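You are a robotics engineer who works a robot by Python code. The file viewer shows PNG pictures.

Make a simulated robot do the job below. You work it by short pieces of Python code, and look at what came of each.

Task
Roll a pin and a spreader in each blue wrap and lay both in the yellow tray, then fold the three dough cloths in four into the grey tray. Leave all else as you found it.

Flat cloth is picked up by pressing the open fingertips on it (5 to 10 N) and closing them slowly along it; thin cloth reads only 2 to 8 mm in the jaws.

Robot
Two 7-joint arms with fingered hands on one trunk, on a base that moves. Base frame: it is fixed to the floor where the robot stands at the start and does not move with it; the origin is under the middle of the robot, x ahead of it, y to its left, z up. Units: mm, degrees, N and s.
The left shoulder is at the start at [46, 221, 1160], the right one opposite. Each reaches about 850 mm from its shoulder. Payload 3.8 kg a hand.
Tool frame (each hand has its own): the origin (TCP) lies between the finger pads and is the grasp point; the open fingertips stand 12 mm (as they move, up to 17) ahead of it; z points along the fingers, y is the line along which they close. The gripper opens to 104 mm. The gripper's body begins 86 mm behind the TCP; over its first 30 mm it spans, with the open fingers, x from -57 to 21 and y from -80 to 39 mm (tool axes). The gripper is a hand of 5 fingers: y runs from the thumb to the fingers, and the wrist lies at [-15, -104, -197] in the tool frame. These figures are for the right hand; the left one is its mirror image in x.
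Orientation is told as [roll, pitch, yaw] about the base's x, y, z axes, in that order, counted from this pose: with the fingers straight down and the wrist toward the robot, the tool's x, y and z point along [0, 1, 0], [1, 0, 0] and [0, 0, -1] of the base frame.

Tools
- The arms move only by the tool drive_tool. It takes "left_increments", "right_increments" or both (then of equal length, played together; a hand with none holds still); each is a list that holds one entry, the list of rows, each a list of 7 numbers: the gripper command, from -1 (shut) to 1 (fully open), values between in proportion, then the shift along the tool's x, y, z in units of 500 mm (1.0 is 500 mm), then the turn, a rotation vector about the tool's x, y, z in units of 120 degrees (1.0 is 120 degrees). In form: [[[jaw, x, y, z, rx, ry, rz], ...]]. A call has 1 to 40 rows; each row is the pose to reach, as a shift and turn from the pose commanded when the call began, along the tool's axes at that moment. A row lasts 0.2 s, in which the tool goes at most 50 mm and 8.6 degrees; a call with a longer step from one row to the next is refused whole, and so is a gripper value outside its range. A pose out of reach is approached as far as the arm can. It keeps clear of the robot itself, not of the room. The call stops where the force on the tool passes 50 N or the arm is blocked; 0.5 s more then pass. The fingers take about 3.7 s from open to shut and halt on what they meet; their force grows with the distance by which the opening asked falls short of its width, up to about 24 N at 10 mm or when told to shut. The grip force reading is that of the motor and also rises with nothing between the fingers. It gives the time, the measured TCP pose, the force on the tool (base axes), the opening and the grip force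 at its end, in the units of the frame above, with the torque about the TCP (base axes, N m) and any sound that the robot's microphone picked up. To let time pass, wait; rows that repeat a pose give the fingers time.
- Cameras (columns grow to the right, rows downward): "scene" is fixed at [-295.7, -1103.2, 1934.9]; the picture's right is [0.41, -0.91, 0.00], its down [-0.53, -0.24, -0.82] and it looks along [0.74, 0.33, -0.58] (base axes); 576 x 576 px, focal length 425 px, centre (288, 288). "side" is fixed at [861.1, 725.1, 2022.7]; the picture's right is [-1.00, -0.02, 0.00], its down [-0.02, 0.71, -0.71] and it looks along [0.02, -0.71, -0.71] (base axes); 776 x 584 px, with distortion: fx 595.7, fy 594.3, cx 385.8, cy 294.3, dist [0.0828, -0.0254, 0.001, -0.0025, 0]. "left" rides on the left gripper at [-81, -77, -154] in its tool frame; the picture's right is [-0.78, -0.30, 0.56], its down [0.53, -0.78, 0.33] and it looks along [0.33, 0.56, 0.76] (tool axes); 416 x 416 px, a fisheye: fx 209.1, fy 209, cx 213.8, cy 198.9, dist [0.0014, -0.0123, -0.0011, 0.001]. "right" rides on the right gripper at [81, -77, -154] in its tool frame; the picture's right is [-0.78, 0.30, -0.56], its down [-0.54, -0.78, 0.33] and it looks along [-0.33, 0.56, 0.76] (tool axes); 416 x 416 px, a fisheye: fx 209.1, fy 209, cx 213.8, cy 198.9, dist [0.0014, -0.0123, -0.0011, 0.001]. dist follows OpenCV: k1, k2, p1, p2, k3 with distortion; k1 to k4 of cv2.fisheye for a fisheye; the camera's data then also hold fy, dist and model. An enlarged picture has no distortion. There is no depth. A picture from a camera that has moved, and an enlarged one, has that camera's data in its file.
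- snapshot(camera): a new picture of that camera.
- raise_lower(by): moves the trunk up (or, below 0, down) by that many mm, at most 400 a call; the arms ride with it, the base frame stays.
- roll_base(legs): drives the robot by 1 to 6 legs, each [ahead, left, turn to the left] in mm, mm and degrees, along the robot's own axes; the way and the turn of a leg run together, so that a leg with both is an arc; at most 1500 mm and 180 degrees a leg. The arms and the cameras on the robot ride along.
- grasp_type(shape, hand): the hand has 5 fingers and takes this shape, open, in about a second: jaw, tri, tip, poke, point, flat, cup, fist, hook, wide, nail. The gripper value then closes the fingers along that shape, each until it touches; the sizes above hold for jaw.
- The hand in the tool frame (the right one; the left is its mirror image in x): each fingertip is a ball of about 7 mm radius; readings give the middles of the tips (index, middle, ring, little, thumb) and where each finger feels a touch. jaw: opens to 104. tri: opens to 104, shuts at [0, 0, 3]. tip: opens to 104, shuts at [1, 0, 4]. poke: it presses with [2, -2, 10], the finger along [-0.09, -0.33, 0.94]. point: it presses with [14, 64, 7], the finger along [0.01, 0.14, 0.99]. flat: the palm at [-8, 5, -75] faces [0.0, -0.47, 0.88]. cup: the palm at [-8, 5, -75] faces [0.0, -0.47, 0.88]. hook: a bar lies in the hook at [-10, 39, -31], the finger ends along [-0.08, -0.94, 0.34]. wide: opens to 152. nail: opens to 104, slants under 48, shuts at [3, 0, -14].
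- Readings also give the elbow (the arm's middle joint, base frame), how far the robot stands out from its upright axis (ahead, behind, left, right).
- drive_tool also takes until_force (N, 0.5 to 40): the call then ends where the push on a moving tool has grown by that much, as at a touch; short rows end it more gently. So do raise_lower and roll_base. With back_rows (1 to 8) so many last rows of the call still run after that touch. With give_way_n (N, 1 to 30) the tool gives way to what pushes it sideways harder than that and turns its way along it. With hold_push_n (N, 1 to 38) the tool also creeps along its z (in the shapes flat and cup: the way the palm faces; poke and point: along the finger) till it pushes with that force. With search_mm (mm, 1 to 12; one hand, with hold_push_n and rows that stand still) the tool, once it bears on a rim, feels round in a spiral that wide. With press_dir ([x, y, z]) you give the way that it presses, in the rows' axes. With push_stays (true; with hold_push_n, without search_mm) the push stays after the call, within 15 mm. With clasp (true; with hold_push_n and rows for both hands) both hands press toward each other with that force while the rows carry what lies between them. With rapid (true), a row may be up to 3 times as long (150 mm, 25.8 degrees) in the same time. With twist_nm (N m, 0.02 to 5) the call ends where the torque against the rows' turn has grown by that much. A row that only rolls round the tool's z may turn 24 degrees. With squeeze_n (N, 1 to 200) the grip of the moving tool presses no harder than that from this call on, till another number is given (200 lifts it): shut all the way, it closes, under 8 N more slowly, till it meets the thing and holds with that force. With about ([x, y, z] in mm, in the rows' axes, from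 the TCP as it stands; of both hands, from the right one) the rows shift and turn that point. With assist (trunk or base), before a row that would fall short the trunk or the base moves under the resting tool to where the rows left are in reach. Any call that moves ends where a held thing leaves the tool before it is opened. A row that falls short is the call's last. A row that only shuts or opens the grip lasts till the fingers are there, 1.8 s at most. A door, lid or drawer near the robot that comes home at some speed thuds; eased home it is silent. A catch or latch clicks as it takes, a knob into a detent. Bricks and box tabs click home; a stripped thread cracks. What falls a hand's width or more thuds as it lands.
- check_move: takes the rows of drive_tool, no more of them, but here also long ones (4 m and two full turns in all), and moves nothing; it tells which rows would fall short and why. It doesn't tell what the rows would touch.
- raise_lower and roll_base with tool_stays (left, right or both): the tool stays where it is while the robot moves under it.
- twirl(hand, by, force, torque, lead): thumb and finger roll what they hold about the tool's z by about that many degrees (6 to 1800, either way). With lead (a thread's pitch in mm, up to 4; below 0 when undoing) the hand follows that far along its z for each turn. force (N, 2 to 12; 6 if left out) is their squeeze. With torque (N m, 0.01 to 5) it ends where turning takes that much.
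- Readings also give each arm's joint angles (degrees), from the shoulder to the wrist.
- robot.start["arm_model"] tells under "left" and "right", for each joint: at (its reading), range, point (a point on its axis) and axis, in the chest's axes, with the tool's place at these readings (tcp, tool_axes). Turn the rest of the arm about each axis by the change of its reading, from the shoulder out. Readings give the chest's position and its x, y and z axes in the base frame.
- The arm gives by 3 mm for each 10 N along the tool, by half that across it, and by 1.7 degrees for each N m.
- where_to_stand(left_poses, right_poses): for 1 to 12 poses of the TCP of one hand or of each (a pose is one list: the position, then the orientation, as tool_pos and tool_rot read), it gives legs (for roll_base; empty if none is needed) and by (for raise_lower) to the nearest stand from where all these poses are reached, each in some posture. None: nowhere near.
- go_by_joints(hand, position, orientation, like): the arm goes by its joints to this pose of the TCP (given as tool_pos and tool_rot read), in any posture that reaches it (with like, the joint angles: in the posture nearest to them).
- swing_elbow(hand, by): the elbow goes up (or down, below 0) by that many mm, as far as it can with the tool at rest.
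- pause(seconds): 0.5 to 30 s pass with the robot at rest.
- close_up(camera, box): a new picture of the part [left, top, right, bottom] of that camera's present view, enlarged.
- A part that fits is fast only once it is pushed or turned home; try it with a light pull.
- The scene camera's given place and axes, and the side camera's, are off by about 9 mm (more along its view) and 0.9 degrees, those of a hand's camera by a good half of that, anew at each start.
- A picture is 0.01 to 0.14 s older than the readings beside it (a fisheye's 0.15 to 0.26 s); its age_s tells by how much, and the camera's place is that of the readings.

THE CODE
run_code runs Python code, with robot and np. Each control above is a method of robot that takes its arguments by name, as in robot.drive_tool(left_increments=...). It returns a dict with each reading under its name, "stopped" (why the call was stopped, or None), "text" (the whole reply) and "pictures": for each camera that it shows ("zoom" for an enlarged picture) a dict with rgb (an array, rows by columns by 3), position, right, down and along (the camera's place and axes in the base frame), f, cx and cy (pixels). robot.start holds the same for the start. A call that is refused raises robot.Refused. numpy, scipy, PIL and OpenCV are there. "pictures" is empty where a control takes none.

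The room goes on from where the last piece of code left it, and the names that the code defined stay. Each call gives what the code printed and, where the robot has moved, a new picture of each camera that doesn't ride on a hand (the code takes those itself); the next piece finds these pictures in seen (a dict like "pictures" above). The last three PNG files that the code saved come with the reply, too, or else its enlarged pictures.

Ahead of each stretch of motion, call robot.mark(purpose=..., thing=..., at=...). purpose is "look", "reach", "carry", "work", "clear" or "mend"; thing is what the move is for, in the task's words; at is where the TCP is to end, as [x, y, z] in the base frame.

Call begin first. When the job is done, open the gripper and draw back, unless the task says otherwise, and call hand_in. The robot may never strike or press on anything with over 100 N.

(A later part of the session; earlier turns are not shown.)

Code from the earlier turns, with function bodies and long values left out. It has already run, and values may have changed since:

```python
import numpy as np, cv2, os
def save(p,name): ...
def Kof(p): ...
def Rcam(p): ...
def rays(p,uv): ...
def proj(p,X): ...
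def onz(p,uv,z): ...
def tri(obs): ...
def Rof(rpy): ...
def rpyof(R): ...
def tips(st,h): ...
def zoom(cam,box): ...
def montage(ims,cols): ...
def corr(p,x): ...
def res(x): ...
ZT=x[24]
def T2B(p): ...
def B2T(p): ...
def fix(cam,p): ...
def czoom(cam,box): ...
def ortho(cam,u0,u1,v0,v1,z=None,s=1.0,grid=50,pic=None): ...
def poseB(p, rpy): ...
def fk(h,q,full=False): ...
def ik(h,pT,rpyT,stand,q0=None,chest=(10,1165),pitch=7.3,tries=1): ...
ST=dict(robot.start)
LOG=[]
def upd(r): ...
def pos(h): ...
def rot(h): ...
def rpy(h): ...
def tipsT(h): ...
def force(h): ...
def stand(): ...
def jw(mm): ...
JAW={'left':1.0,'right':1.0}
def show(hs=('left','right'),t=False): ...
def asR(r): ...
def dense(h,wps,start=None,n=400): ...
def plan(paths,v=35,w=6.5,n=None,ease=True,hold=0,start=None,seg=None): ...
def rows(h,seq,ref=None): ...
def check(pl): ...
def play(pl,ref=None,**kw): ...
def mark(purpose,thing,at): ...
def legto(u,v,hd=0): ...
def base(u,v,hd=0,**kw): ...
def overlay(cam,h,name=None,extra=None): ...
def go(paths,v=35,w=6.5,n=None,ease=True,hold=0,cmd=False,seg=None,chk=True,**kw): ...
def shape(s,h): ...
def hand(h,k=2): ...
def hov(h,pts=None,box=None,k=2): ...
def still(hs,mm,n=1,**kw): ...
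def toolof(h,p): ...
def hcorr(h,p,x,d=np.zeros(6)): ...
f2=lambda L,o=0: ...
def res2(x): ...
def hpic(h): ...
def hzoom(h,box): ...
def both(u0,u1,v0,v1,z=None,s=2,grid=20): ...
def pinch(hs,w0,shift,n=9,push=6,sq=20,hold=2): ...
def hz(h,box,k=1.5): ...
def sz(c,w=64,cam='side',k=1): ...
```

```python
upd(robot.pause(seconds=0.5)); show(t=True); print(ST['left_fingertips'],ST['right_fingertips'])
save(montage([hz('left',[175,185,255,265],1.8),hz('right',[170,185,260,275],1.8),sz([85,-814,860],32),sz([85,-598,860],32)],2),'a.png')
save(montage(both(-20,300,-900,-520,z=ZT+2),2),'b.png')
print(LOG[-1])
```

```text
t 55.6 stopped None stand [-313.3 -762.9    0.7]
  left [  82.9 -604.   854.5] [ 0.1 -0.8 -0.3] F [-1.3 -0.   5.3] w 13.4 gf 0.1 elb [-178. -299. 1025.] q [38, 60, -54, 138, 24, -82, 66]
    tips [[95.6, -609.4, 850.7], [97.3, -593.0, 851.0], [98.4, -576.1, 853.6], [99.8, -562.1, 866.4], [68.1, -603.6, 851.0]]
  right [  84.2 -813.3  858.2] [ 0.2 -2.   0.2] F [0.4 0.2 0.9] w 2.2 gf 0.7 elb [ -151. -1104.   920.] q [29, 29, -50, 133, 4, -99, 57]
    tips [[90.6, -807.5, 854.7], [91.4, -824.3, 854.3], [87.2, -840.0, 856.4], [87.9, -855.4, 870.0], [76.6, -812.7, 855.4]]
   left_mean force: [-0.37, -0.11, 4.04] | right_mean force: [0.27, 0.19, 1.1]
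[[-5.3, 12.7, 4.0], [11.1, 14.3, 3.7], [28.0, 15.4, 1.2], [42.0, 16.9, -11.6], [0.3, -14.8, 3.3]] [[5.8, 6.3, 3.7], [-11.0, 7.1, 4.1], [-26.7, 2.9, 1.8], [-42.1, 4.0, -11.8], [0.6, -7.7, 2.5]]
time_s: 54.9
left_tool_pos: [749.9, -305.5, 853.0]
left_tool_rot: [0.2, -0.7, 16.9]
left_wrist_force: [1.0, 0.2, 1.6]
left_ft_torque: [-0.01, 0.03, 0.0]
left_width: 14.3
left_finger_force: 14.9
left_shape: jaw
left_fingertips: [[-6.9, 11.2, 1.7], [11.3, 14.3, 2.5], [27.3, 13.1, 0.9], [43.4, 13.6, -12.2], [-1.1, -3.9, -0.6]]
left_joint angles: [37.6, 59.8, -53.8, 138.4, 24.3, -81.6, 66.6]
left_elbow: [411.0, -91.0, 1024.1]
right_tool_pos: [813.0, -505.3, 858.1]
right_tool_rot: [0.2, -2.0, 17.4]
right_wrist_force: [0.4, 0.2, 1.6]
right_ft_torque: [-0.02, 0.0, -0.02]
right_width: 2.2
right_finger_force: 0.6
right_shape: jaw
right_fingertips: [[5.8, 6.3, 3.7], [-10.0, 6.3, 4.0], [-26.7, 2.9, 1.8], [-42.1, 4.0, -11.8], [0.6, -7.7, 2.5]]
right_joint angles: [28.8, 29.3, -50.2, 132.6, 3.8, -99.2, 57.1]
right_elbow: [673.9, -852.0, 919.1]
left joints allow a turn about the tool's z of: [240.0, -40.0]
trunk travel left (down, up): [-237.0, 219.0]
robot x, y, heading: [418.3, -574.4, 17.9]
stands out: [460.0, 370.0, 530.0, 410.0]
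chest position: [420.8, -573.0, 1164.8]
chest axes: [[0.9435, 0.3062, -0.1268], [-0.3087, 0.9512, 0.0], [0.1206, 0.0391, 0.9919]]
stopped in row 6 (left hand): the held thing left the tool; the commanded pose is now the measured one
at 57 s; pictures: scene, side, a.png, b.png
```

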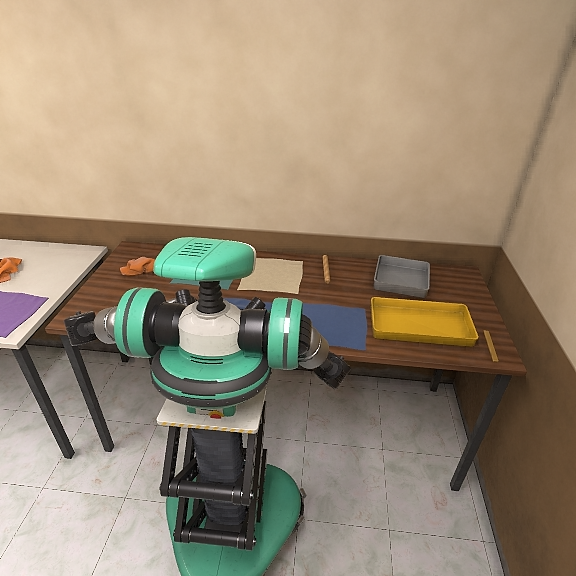

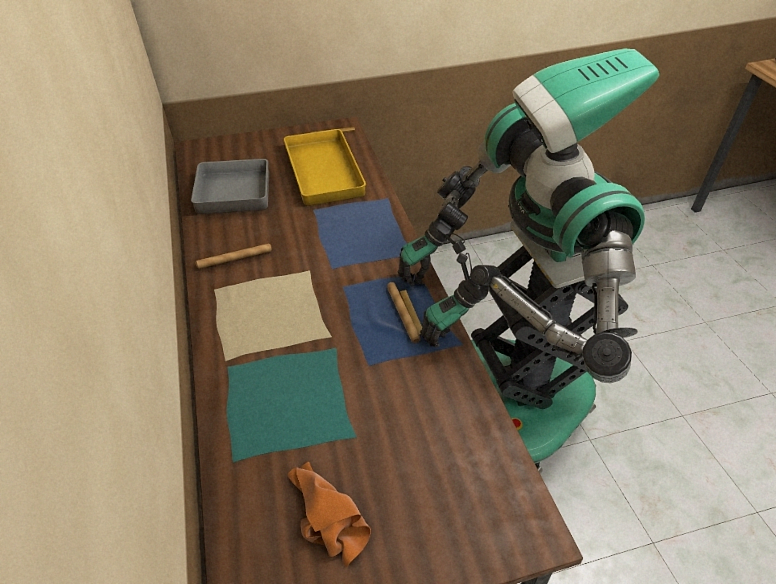

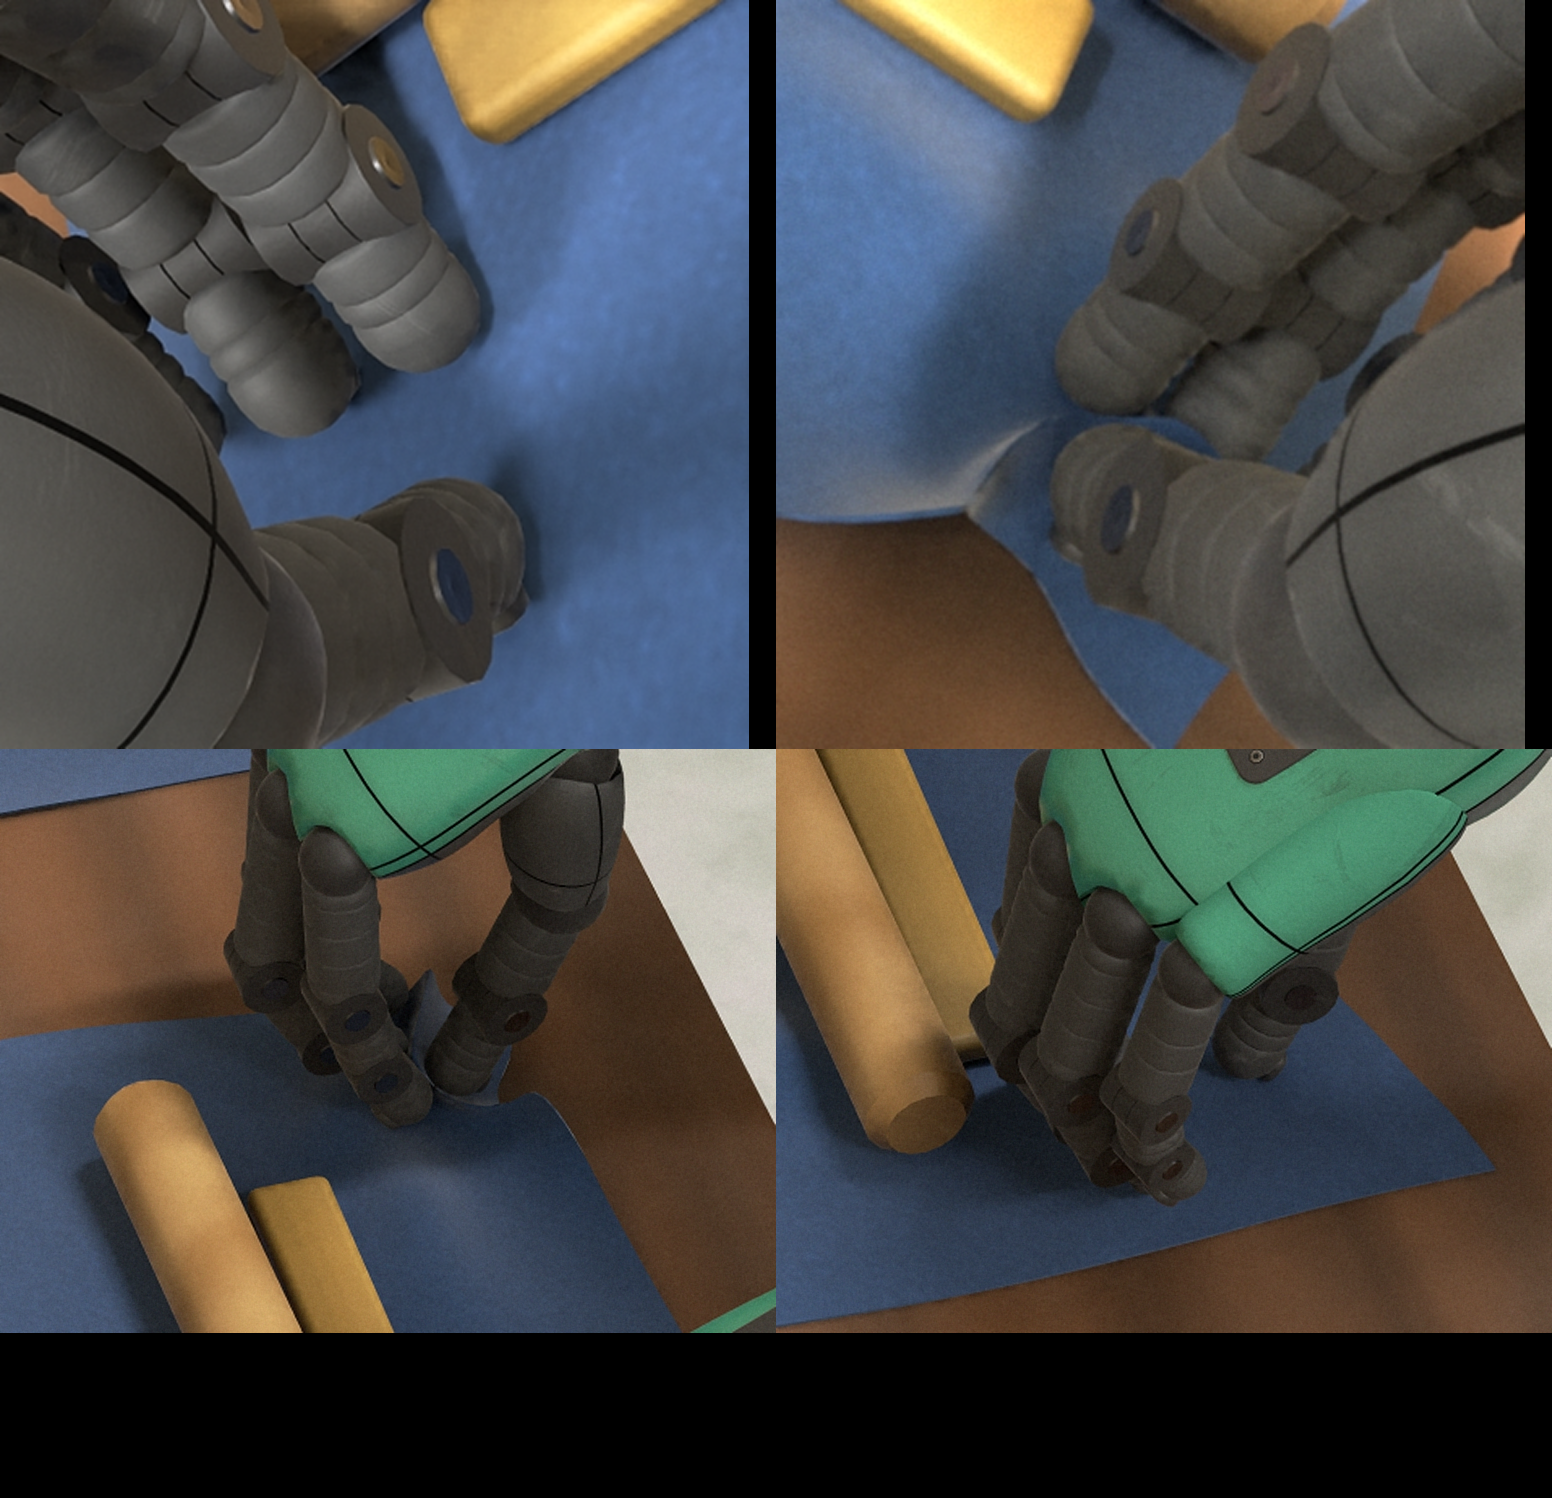

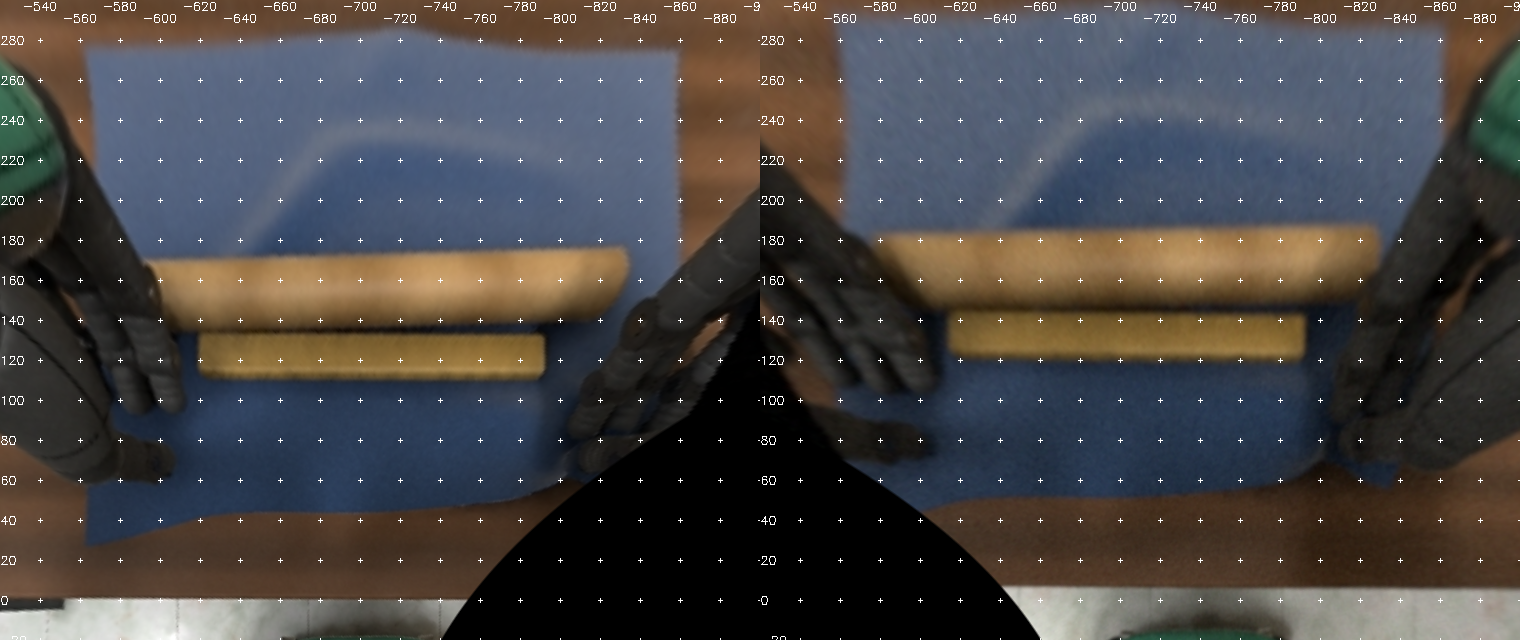

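```python
still('right',0,2,squeeze_n=20); show(['right'],t=True)
mark('mend','blue wrap',[70,-600,890])
JAW['left']=jw(13.4)
go({'left':[([80,-603,868],[0,0,0],20),([66,-600,892],[-22,0,0],40)]},n=6)
shape('tip','left'); show(['left']); print(ST['left_fingertips'])
print(rot('left').round(2))
save(montage([hz('left',[130,130,290,290],1.8),hz('right',[170,185,260,275],1.8),sz([85,-814,860],32),sz([70,-598,890],64)],2),'a.png')
```

```text
t 57.7 stopped None stand [-313.3 -762.9    0.7]
  right [  84.5 -813.3  857.8] [ 0.2 -2.   0.2] F [0.1 0.5 0.5] w 0.0 gf 20.2 elb [ -151. -1105.   919.] q [29, 29, -50, 133, 4, -99, 57]
    tips [[89.8, -808.6, 853.9], [88.4, -825.3, 854.4], [85.7, -840.4, 856.3], [86.3, -855.0, 869.6], [80.7, -813.0, 856.1]]
   left_mean force: [-0.05, 0.16, 4.92] | right_mean force: [0.1, 0.17, 0.75] | right joints allow a turn about the tool's z of: [20.0, -250.0]
t 60.9 stopped None stand [-313.3 -762.9    0.7]
  left [  65.8 -600.   888.7] [-22.1   0.1   0. ] F [-0.  -0.1 -0.4] w 97.5 gf 0.1 elb [-237. -253. 1114.] q [28, 82, -42, 143, 42, -49, 77]
[[1.0, 58.1, 1.3], [9.3, -3.0, -45.6], [24.9, -6.3, -51.8], [36.1, -8.6, -56.9], [-0.2, -58.3, 1.8]]
[[-0.    1.   -0.  ]
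 [ 0.93  0.   -0.38]
 [-0.38 -0.   -0.93]]
at 61 s; pictures: scene, side, a.png
```

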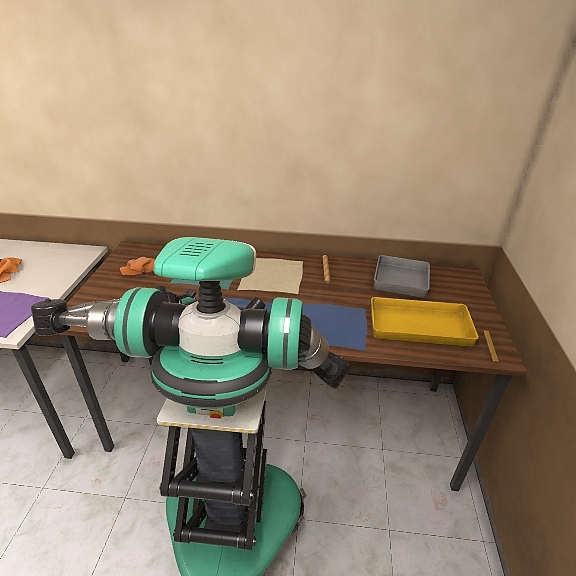

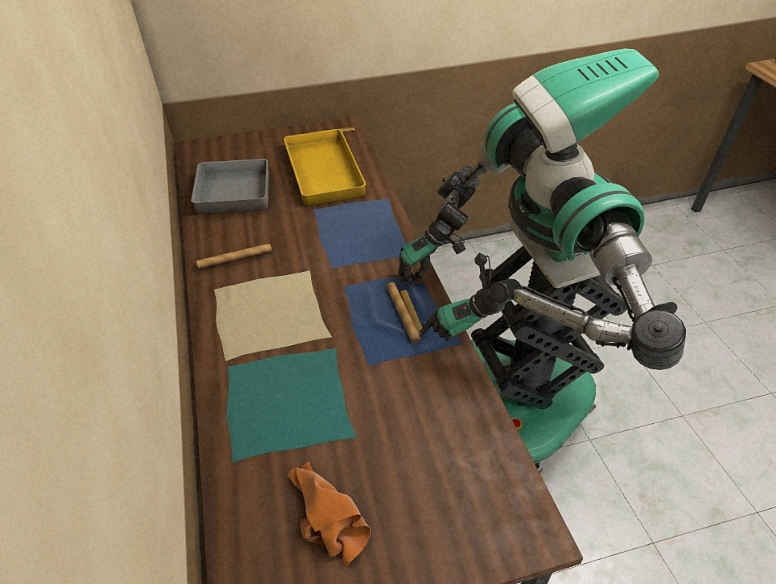

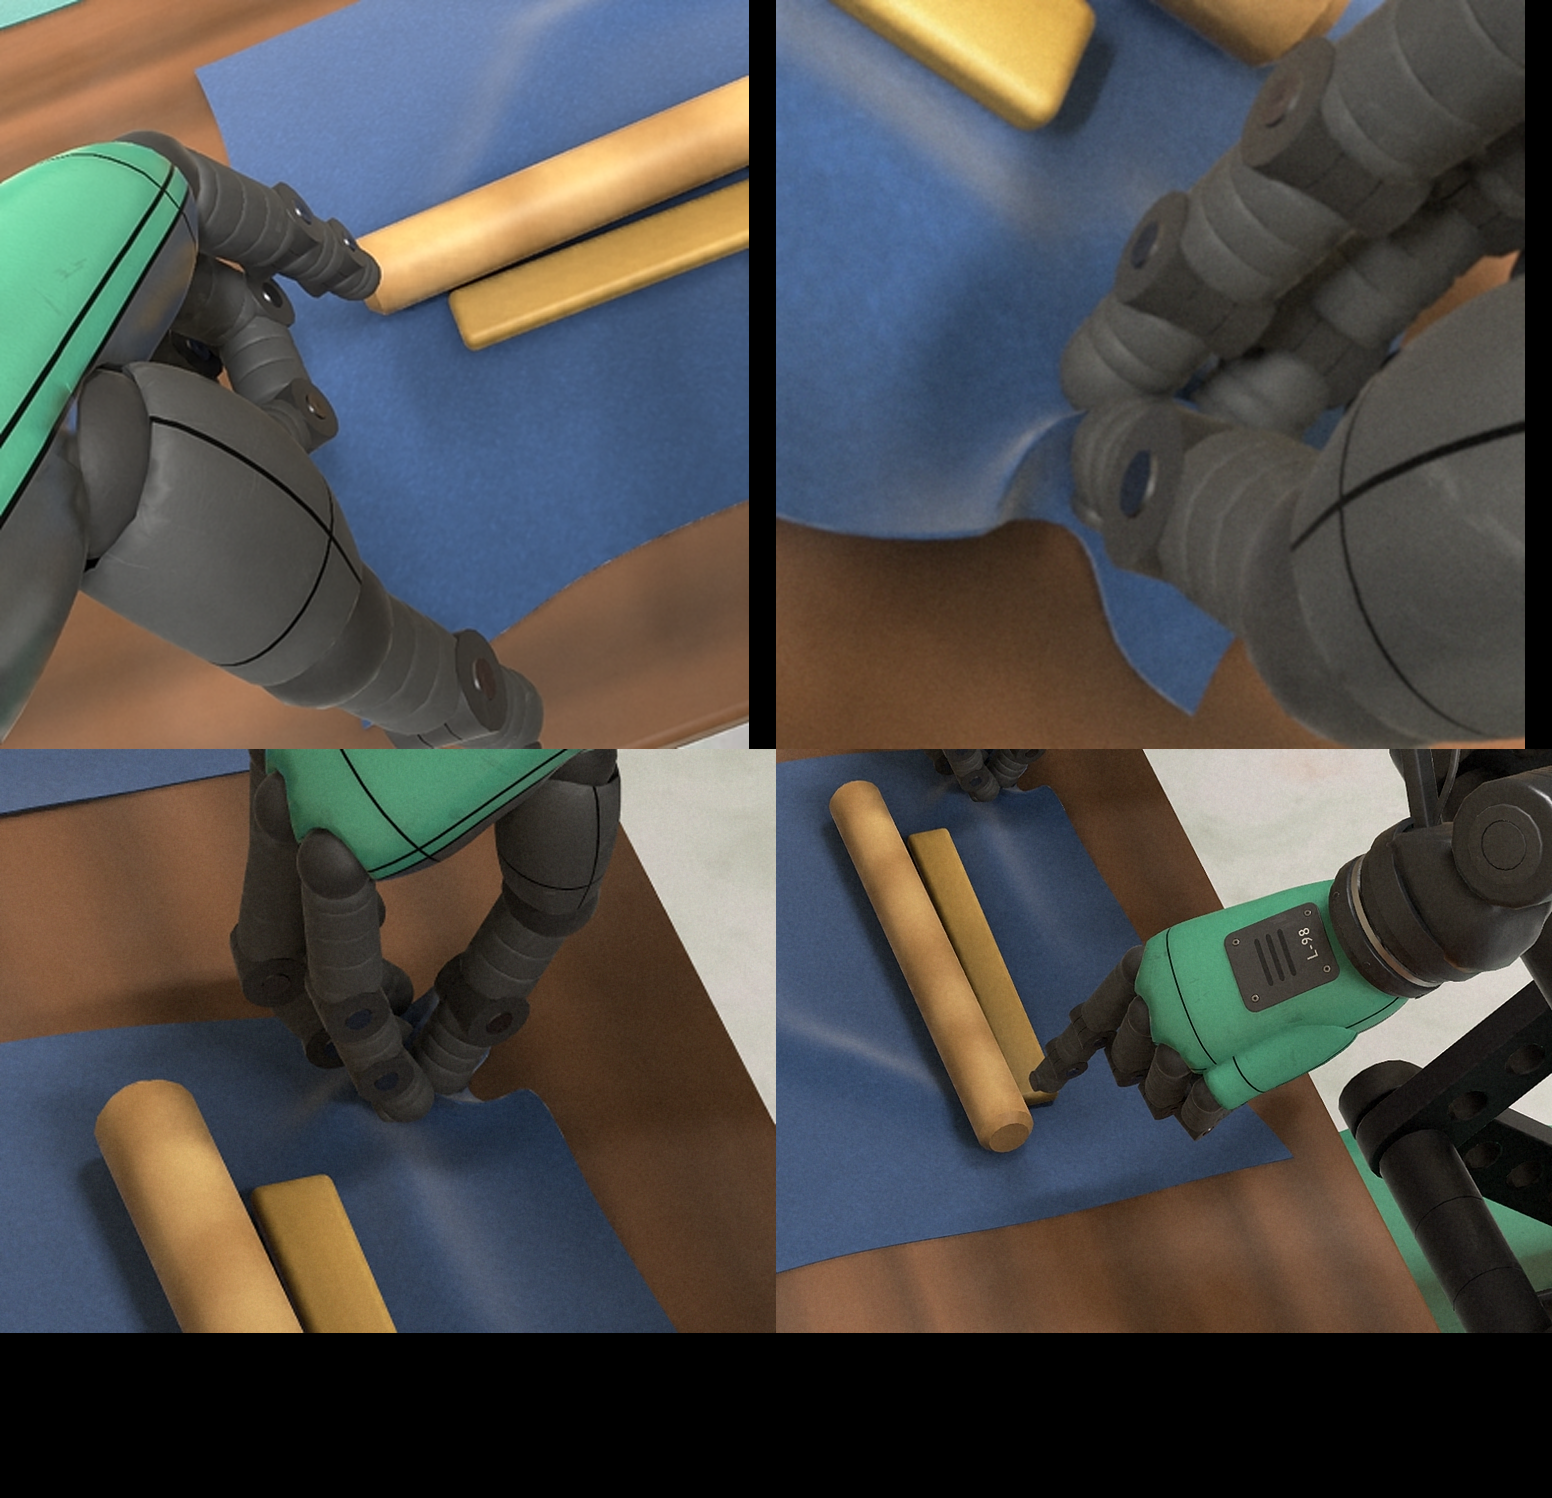

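```python
go({'left':[([68,-600,875],[-22,0,0],50),([71,-600,859],[-22,-1,0],38)]},n=12,hold=1); show(['left'],t=True); print(ST['left_fingertips'])
still('left',38,5,hold_push_n=5); show(['left'],t=True)
```

```text
t 66.5 stopped None stand [-313.3 -762.9    0.7]
  left [  70.8 -599.7  859.6] [-22.   -0.9   0.1] F [-0.3 -0.2 -0.3] w 37.6 gf 0.2 elb [-235. -257. 1096.] q [25, 80, -44, 140, 35, -47, 78]
    tips [[96.7, -601.1, 856.1], [66.1, -574.0, 899.4], [62.8, -555.5, 901.1], [61.4, -543.0, 903.2], [44.5, -600.2, 856.7]]
   left joints allow a turn about the tool's z of: [20.0, -110.0]
[[0.1, 25.8, 4.2], [8.9, -4.0, -46.6], [25.4, -7.2, -55.1], [36.2, -8.6, -61.8], [0.5, -26.3, 2.5]]
t 67.7 stopped None stand [-313.3 -762.8    0.7]
  left [  70.8 -602.3  854.4] [-22.   -0.8   0. ] F [-1.2  1.8  5.5] w 37.8 gf 0.1 elb [-233. -259. 1090.] q [25, 78, -45, 140, 34, -47, 77]
    tips [[96.7, -603.8, 850.8], [66.3, -576.6, 894.2], [63.0, -558.1, 895.9], [62.1, -546.3, 897.0], [44.2, -603.1, 851.4]]
   left_mean force: [-0.62, 0.4, 1.6] | left_touch: [-, -, -, -, [6.1, -29.1, 11.1]] | right_mean force: [0.14, 0.31, 0.54] | left joints allow a turn about the tool's z of: [20.0, -110.0]
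at 68 s; pictures: scene, side
```

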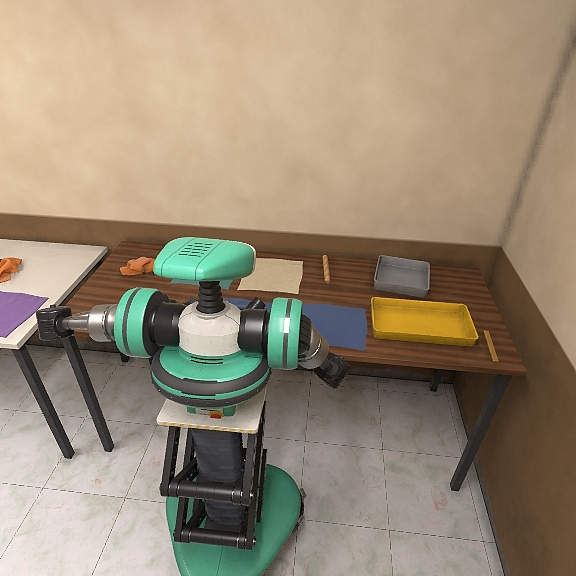

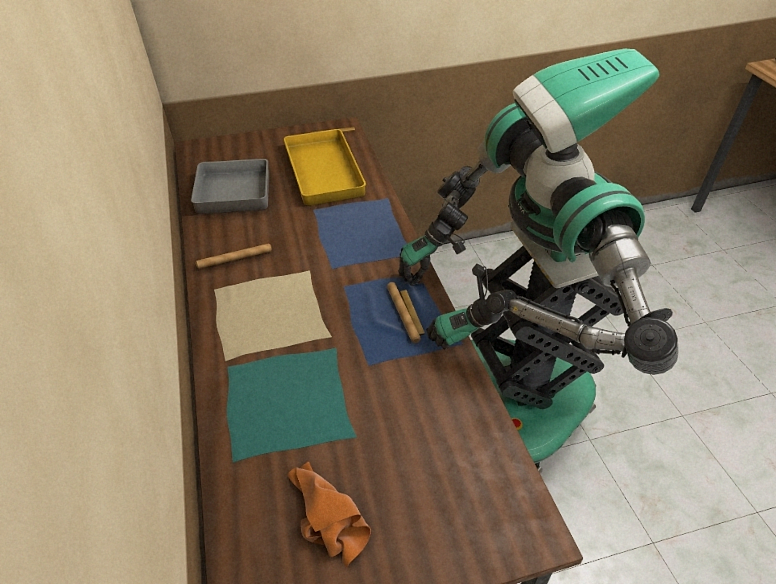

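```python
go({'left':[([74,-592,864],[-13,-2,0],50),([78,-579,858],[-3,-3.5,0],66)]},n=7,hold=1); show(['left'],t=True); print(ST['left_fingertips'])
still('left',66,4,hold_push_n=4); show(['left'],t=True)
save(montage([hz('left',[130,130,290,290],1.8),sz([70,-598,860],48)],2),'a.png')
```

```text
t 69.4 stopped None stand [-313.3 -762.9    0.7]
  left [  78.7 -579.6  856.5] [-3.  -3.7 -0.2] F [ 0.8 -0.1  1.6] w 64.9 gf 0.1 elb [-212. -274. 1054.] q [30, 69, -48, 142, 24, -71, 69]
    tips [[119.0, -579.9, 855.5], [71.7, -568.3, 902.2], [68.1, -551.3, 909.6], [66.9, -540.5, 914.5], [37.9, -579.2, 850.4]]
   left joints allow a turn about the tool's z of: [240.0, -50.0]
[[0.0, 40.2, 3.6], [8.9, -4.0, -46.6], [25.4, -7.2, -55.1], [35.9, -8.1, -60.6], [0.5, -41.1, 3.4]]
t 70.7 stopped None stand [-313.3 -762.9    0.7]
  left [  78.4 -580.   856.2] [-3.  -3.5 -0.2] F [0.8 0.5 3.6] w 65.6 gf 0.1 elb [-211. -274. 1053.] q [30, 69, -48, 142, 24, -71, 69]
    tips [[118.8, -580.3, 855.1], [71.7, -568.7, 901.9], [68.0, -551.8, 909.4], [66.9, -541.0, 914.2], [37.6, -579.6, 850.3]]
   left_mean force: [1.0, 0.21, 3.74] | right_mean force: [0.03, 0.48, 0.66] | left joints allow a turn about the tool's z of: [240.0, -50.0]
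at 71 s; pictures: scene, side, a.png
```

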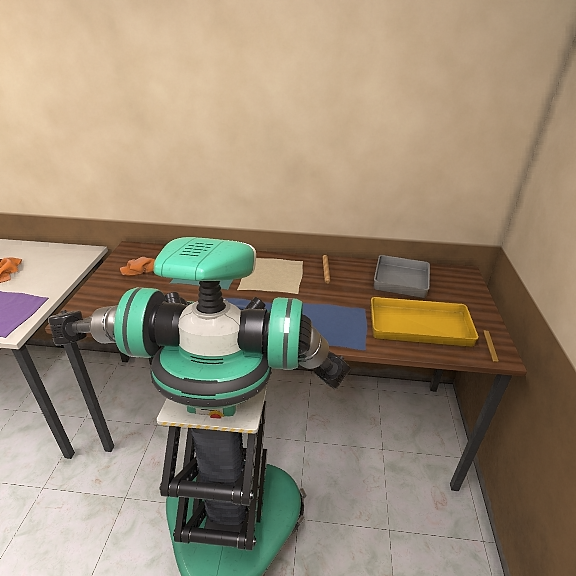

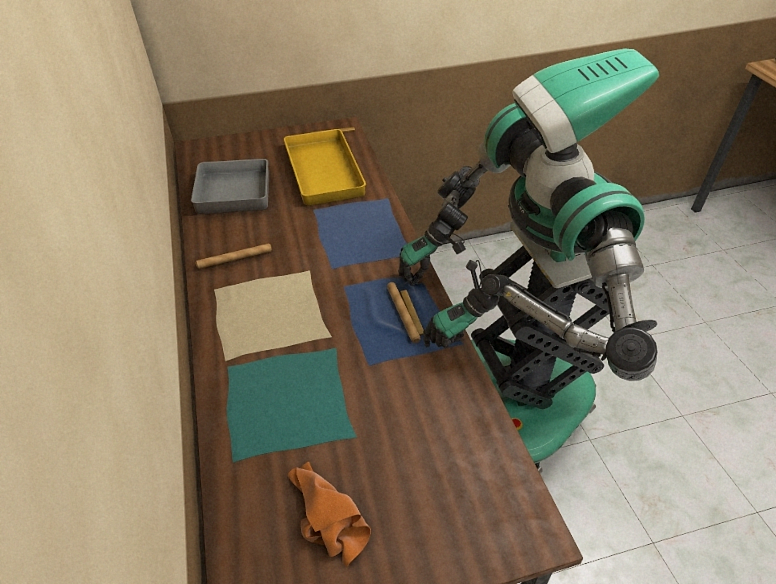

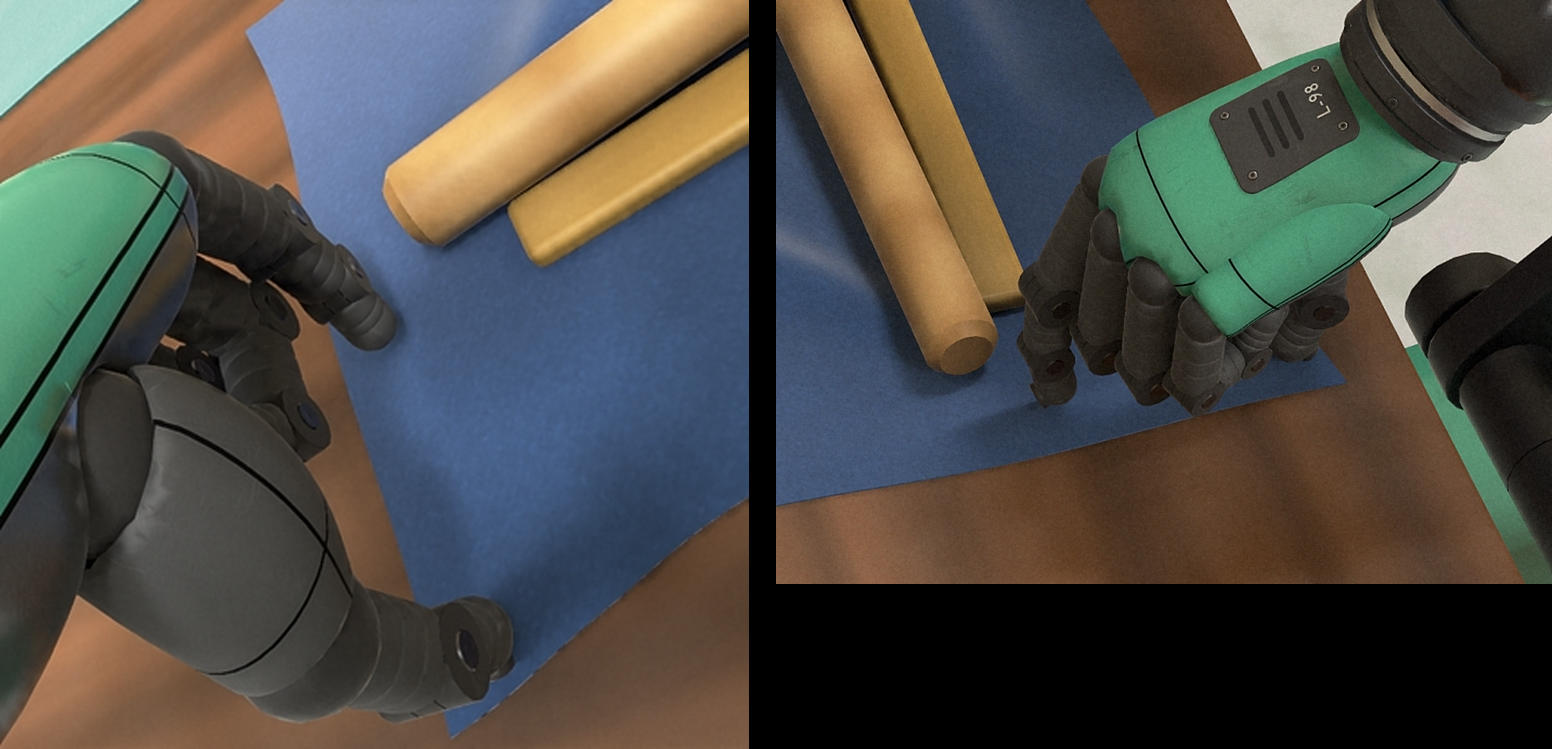

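```python
def slide(h,d,n,push,mm=None,hold=0,**kw):
    R=rot(h); dd=R.T@np.array(d,float)/500; j0=JAW[h]; j1=j0 if mm is None else jw(mm)
    r=upd(robot.drive_tool(**{h+'_increments':[[[float(j0+(j1-j0)*min(i,n)/n)]+[float(a) for a in dd*min(i,n)/n]+[0,0,0] for i in range(1,n+1+hold)]]},hold_push_n=push,**kw)); JAW[h]=j1; LOG.append(r['text']); return r
slide('left',[24,0,0],6,4); show(['left'],t=True)
save(montage([hz('left',[130,130,290,290],1.8),sz([70,-598,860],48)],2),'a.png')
```

```text
t 72.4 stopped None stand [-313.3 -762.9    0.7]
  left [ 101.8 -579.7  856.3] [-3.  -3.5 -0.3] F [-0.9  0.2  2.7] w 66.4 gf 0.0 elb [-200. -282. 1042.] q [32, 66, -47, 137, 26, -71, 66]
    tips [[142.1, -580.1, 855.2], [95.0, -568.4, 902.0], [91.4, -551.4, 909.5], [90.3, -540.6, 914.3], [61.6, -579.8, 849.9]]
   left joints allow a turn about the tool's z of: [240.0, -50.0]
at 72 s; pictures: scene, side, a.png
```

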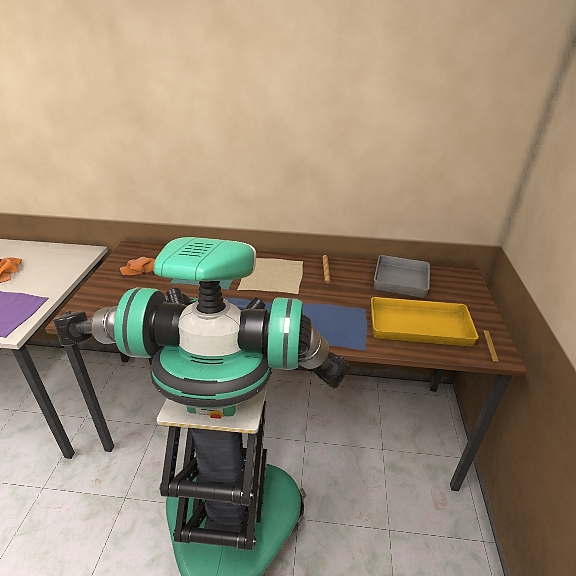

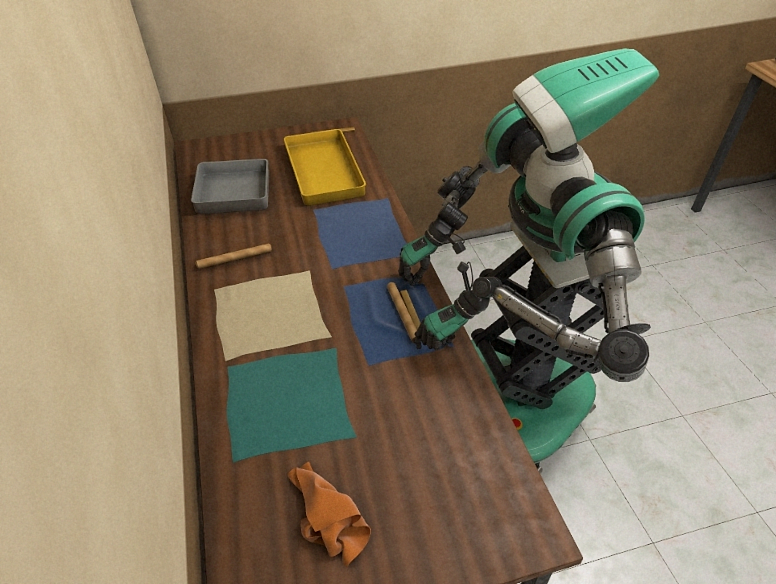

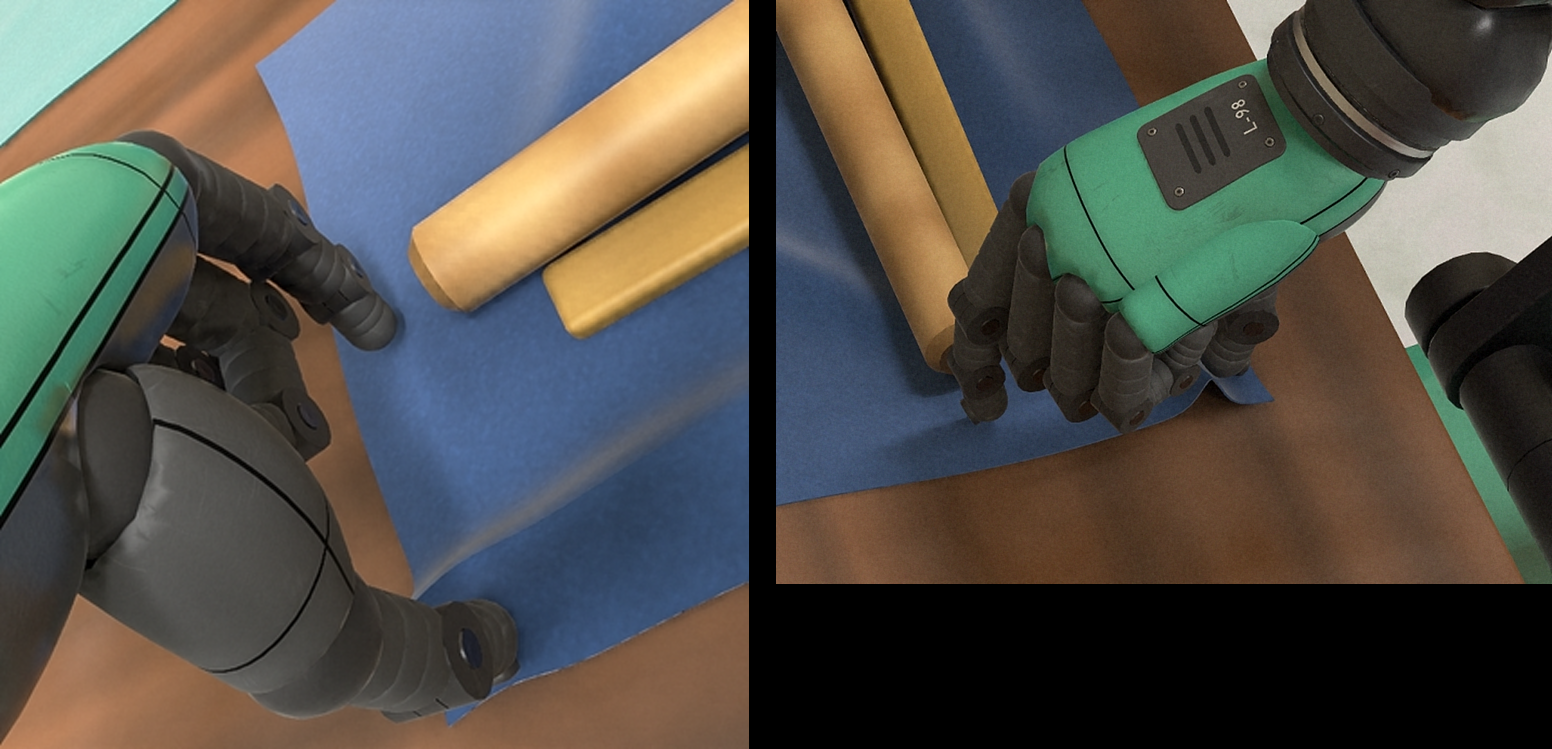

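```python
pinch('left',66,-25,n=13,push=3); show(t=True)
save(montage([hz('left',[175,185,255,265],1.8),sz([70,-598,860],48)],2),'a.png')
```

```text
t 75.9 stopped None stand [-313.3 -762.9    0.7]
  left [  76.9 -580.4  855.6] [-3.  -3.8 -0.2] F [-1.  -0.1  3.4] w 0.0 gf 19.9 elb [-212. -274. 1053.] q [29, 69, -47, 142, 23, -71, 69]
    tips [[82.7, -582.0, 851.0], [68.8, -568.5, 904.8], [66.4, -552.5, 911.5], [64.7, -541.4, 917.1], [70.4, -580.8, 851.1]]
  right [  84.4 -813.3  857.8] [ 0.2 -2.   0.2] F [0.2 0.4 0.6] w 0.0 gf 19.6 elb [ -151. -1104.   919.] q [29, 29, -50, 132, 4, -99, 57]
    tips [[89.7, -808.5, 853.9], [88.3, -825.3, 854.4], [84.0, -840.8, 856.7], [86.2, -855.0, 869.6], [80.6, -813.0, 856.1]]
   left_mean force: [-0.75, -0.08, 3.52] | right_mean force: [0.13, 0.45, 0.49] | left joints allow a turn about the tool's z of: [240.0, -50.0]
at 76 s; pictures: scene, side, a.png
```

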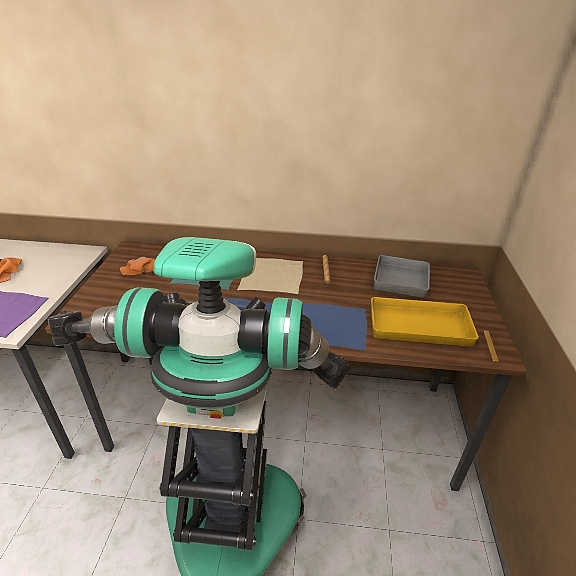

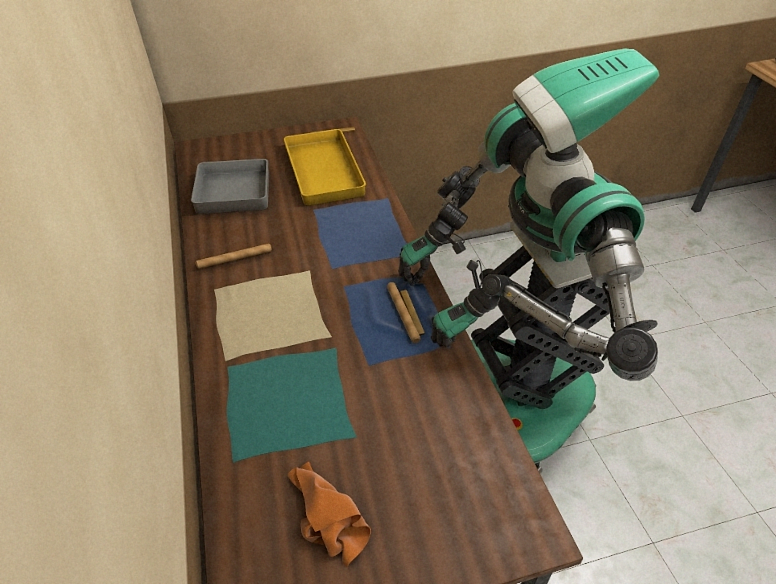

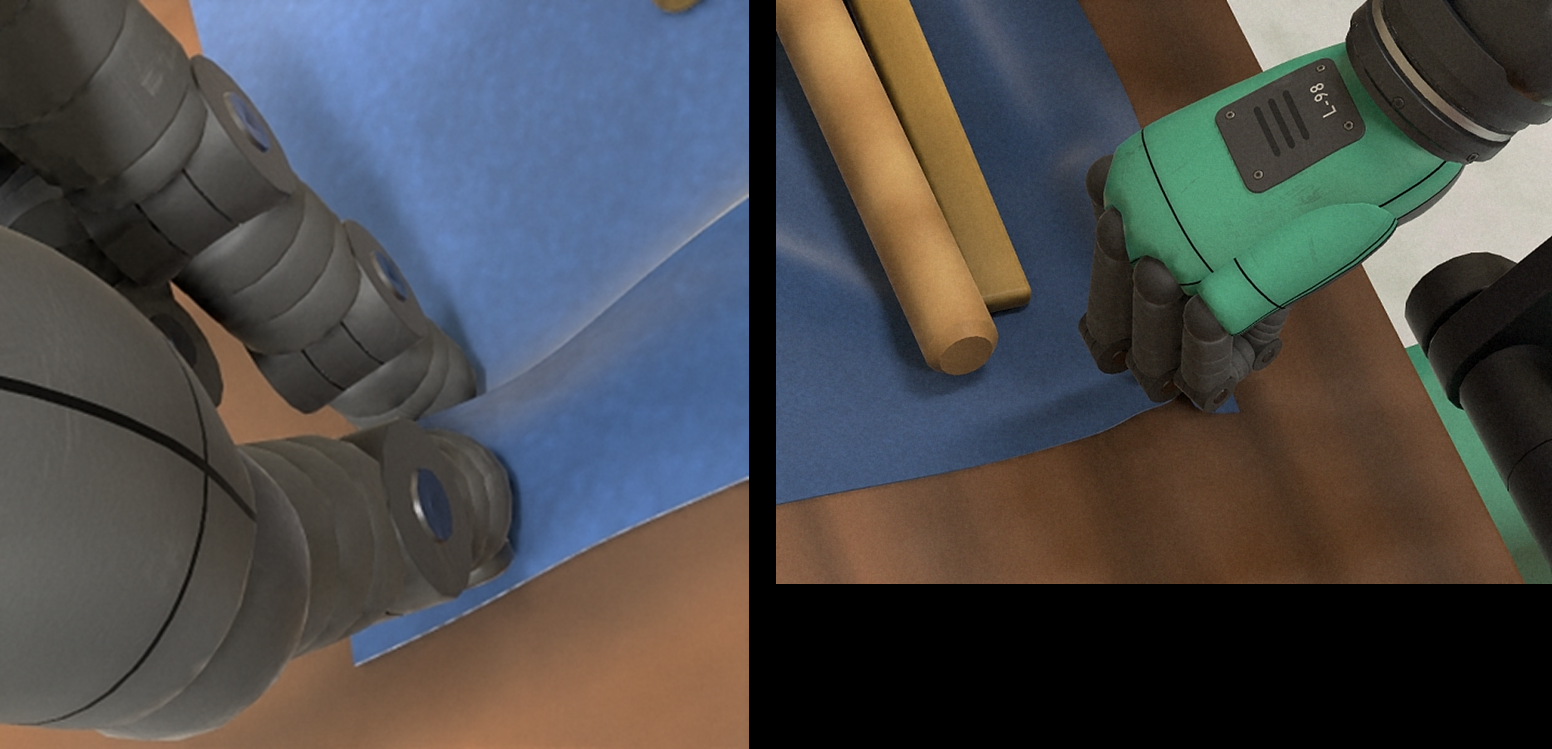

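```python
mark('work','blue wrap',[120,-582,895])
pL,pR=pos('left'),pos('right')
go({'left':[(pL+[5,0,15],),([118,-582,894],[-3,0,0])],'right':[(pR+[4,0,15],),([124,-813,897],[0,0,0])]},v=10,hold=1); show()
def look(c,w=64):
    save(montage([hz('left',[150,90,390,330],1.8),hz('right',[40,90,280,330],1.8),sz(c,w)],2),'a.png')
look([120,-706,870])
```

```text
t 78.3 stopped None stand [-313.3 -762.9    0.7]
  left [ 119.  -581.5  892.9] [-2.9  0.  -0.2] F [ 0.1 -0.1  0.1] w 0.0 gf 20.4 elb [-176. -292. 1039.] q [40, 62, -44, 134, 37, -79, 60]
  right [ 124.1 -812.7  896.6] [-0.  -0.1  0.2] F [0.2 0.  0.1] w 0.0 gf 20.4 elb [ -113. -1081.   930.] q [36, 24, -45, 127, 11, -104, 52]
   left joints allow a turn about the tool's z of: [230.0, -100.0] | right joints allow a turn about the tool's z of: [20.0, -240.0]
at 78 s; pictures: scene, side, a.png
```

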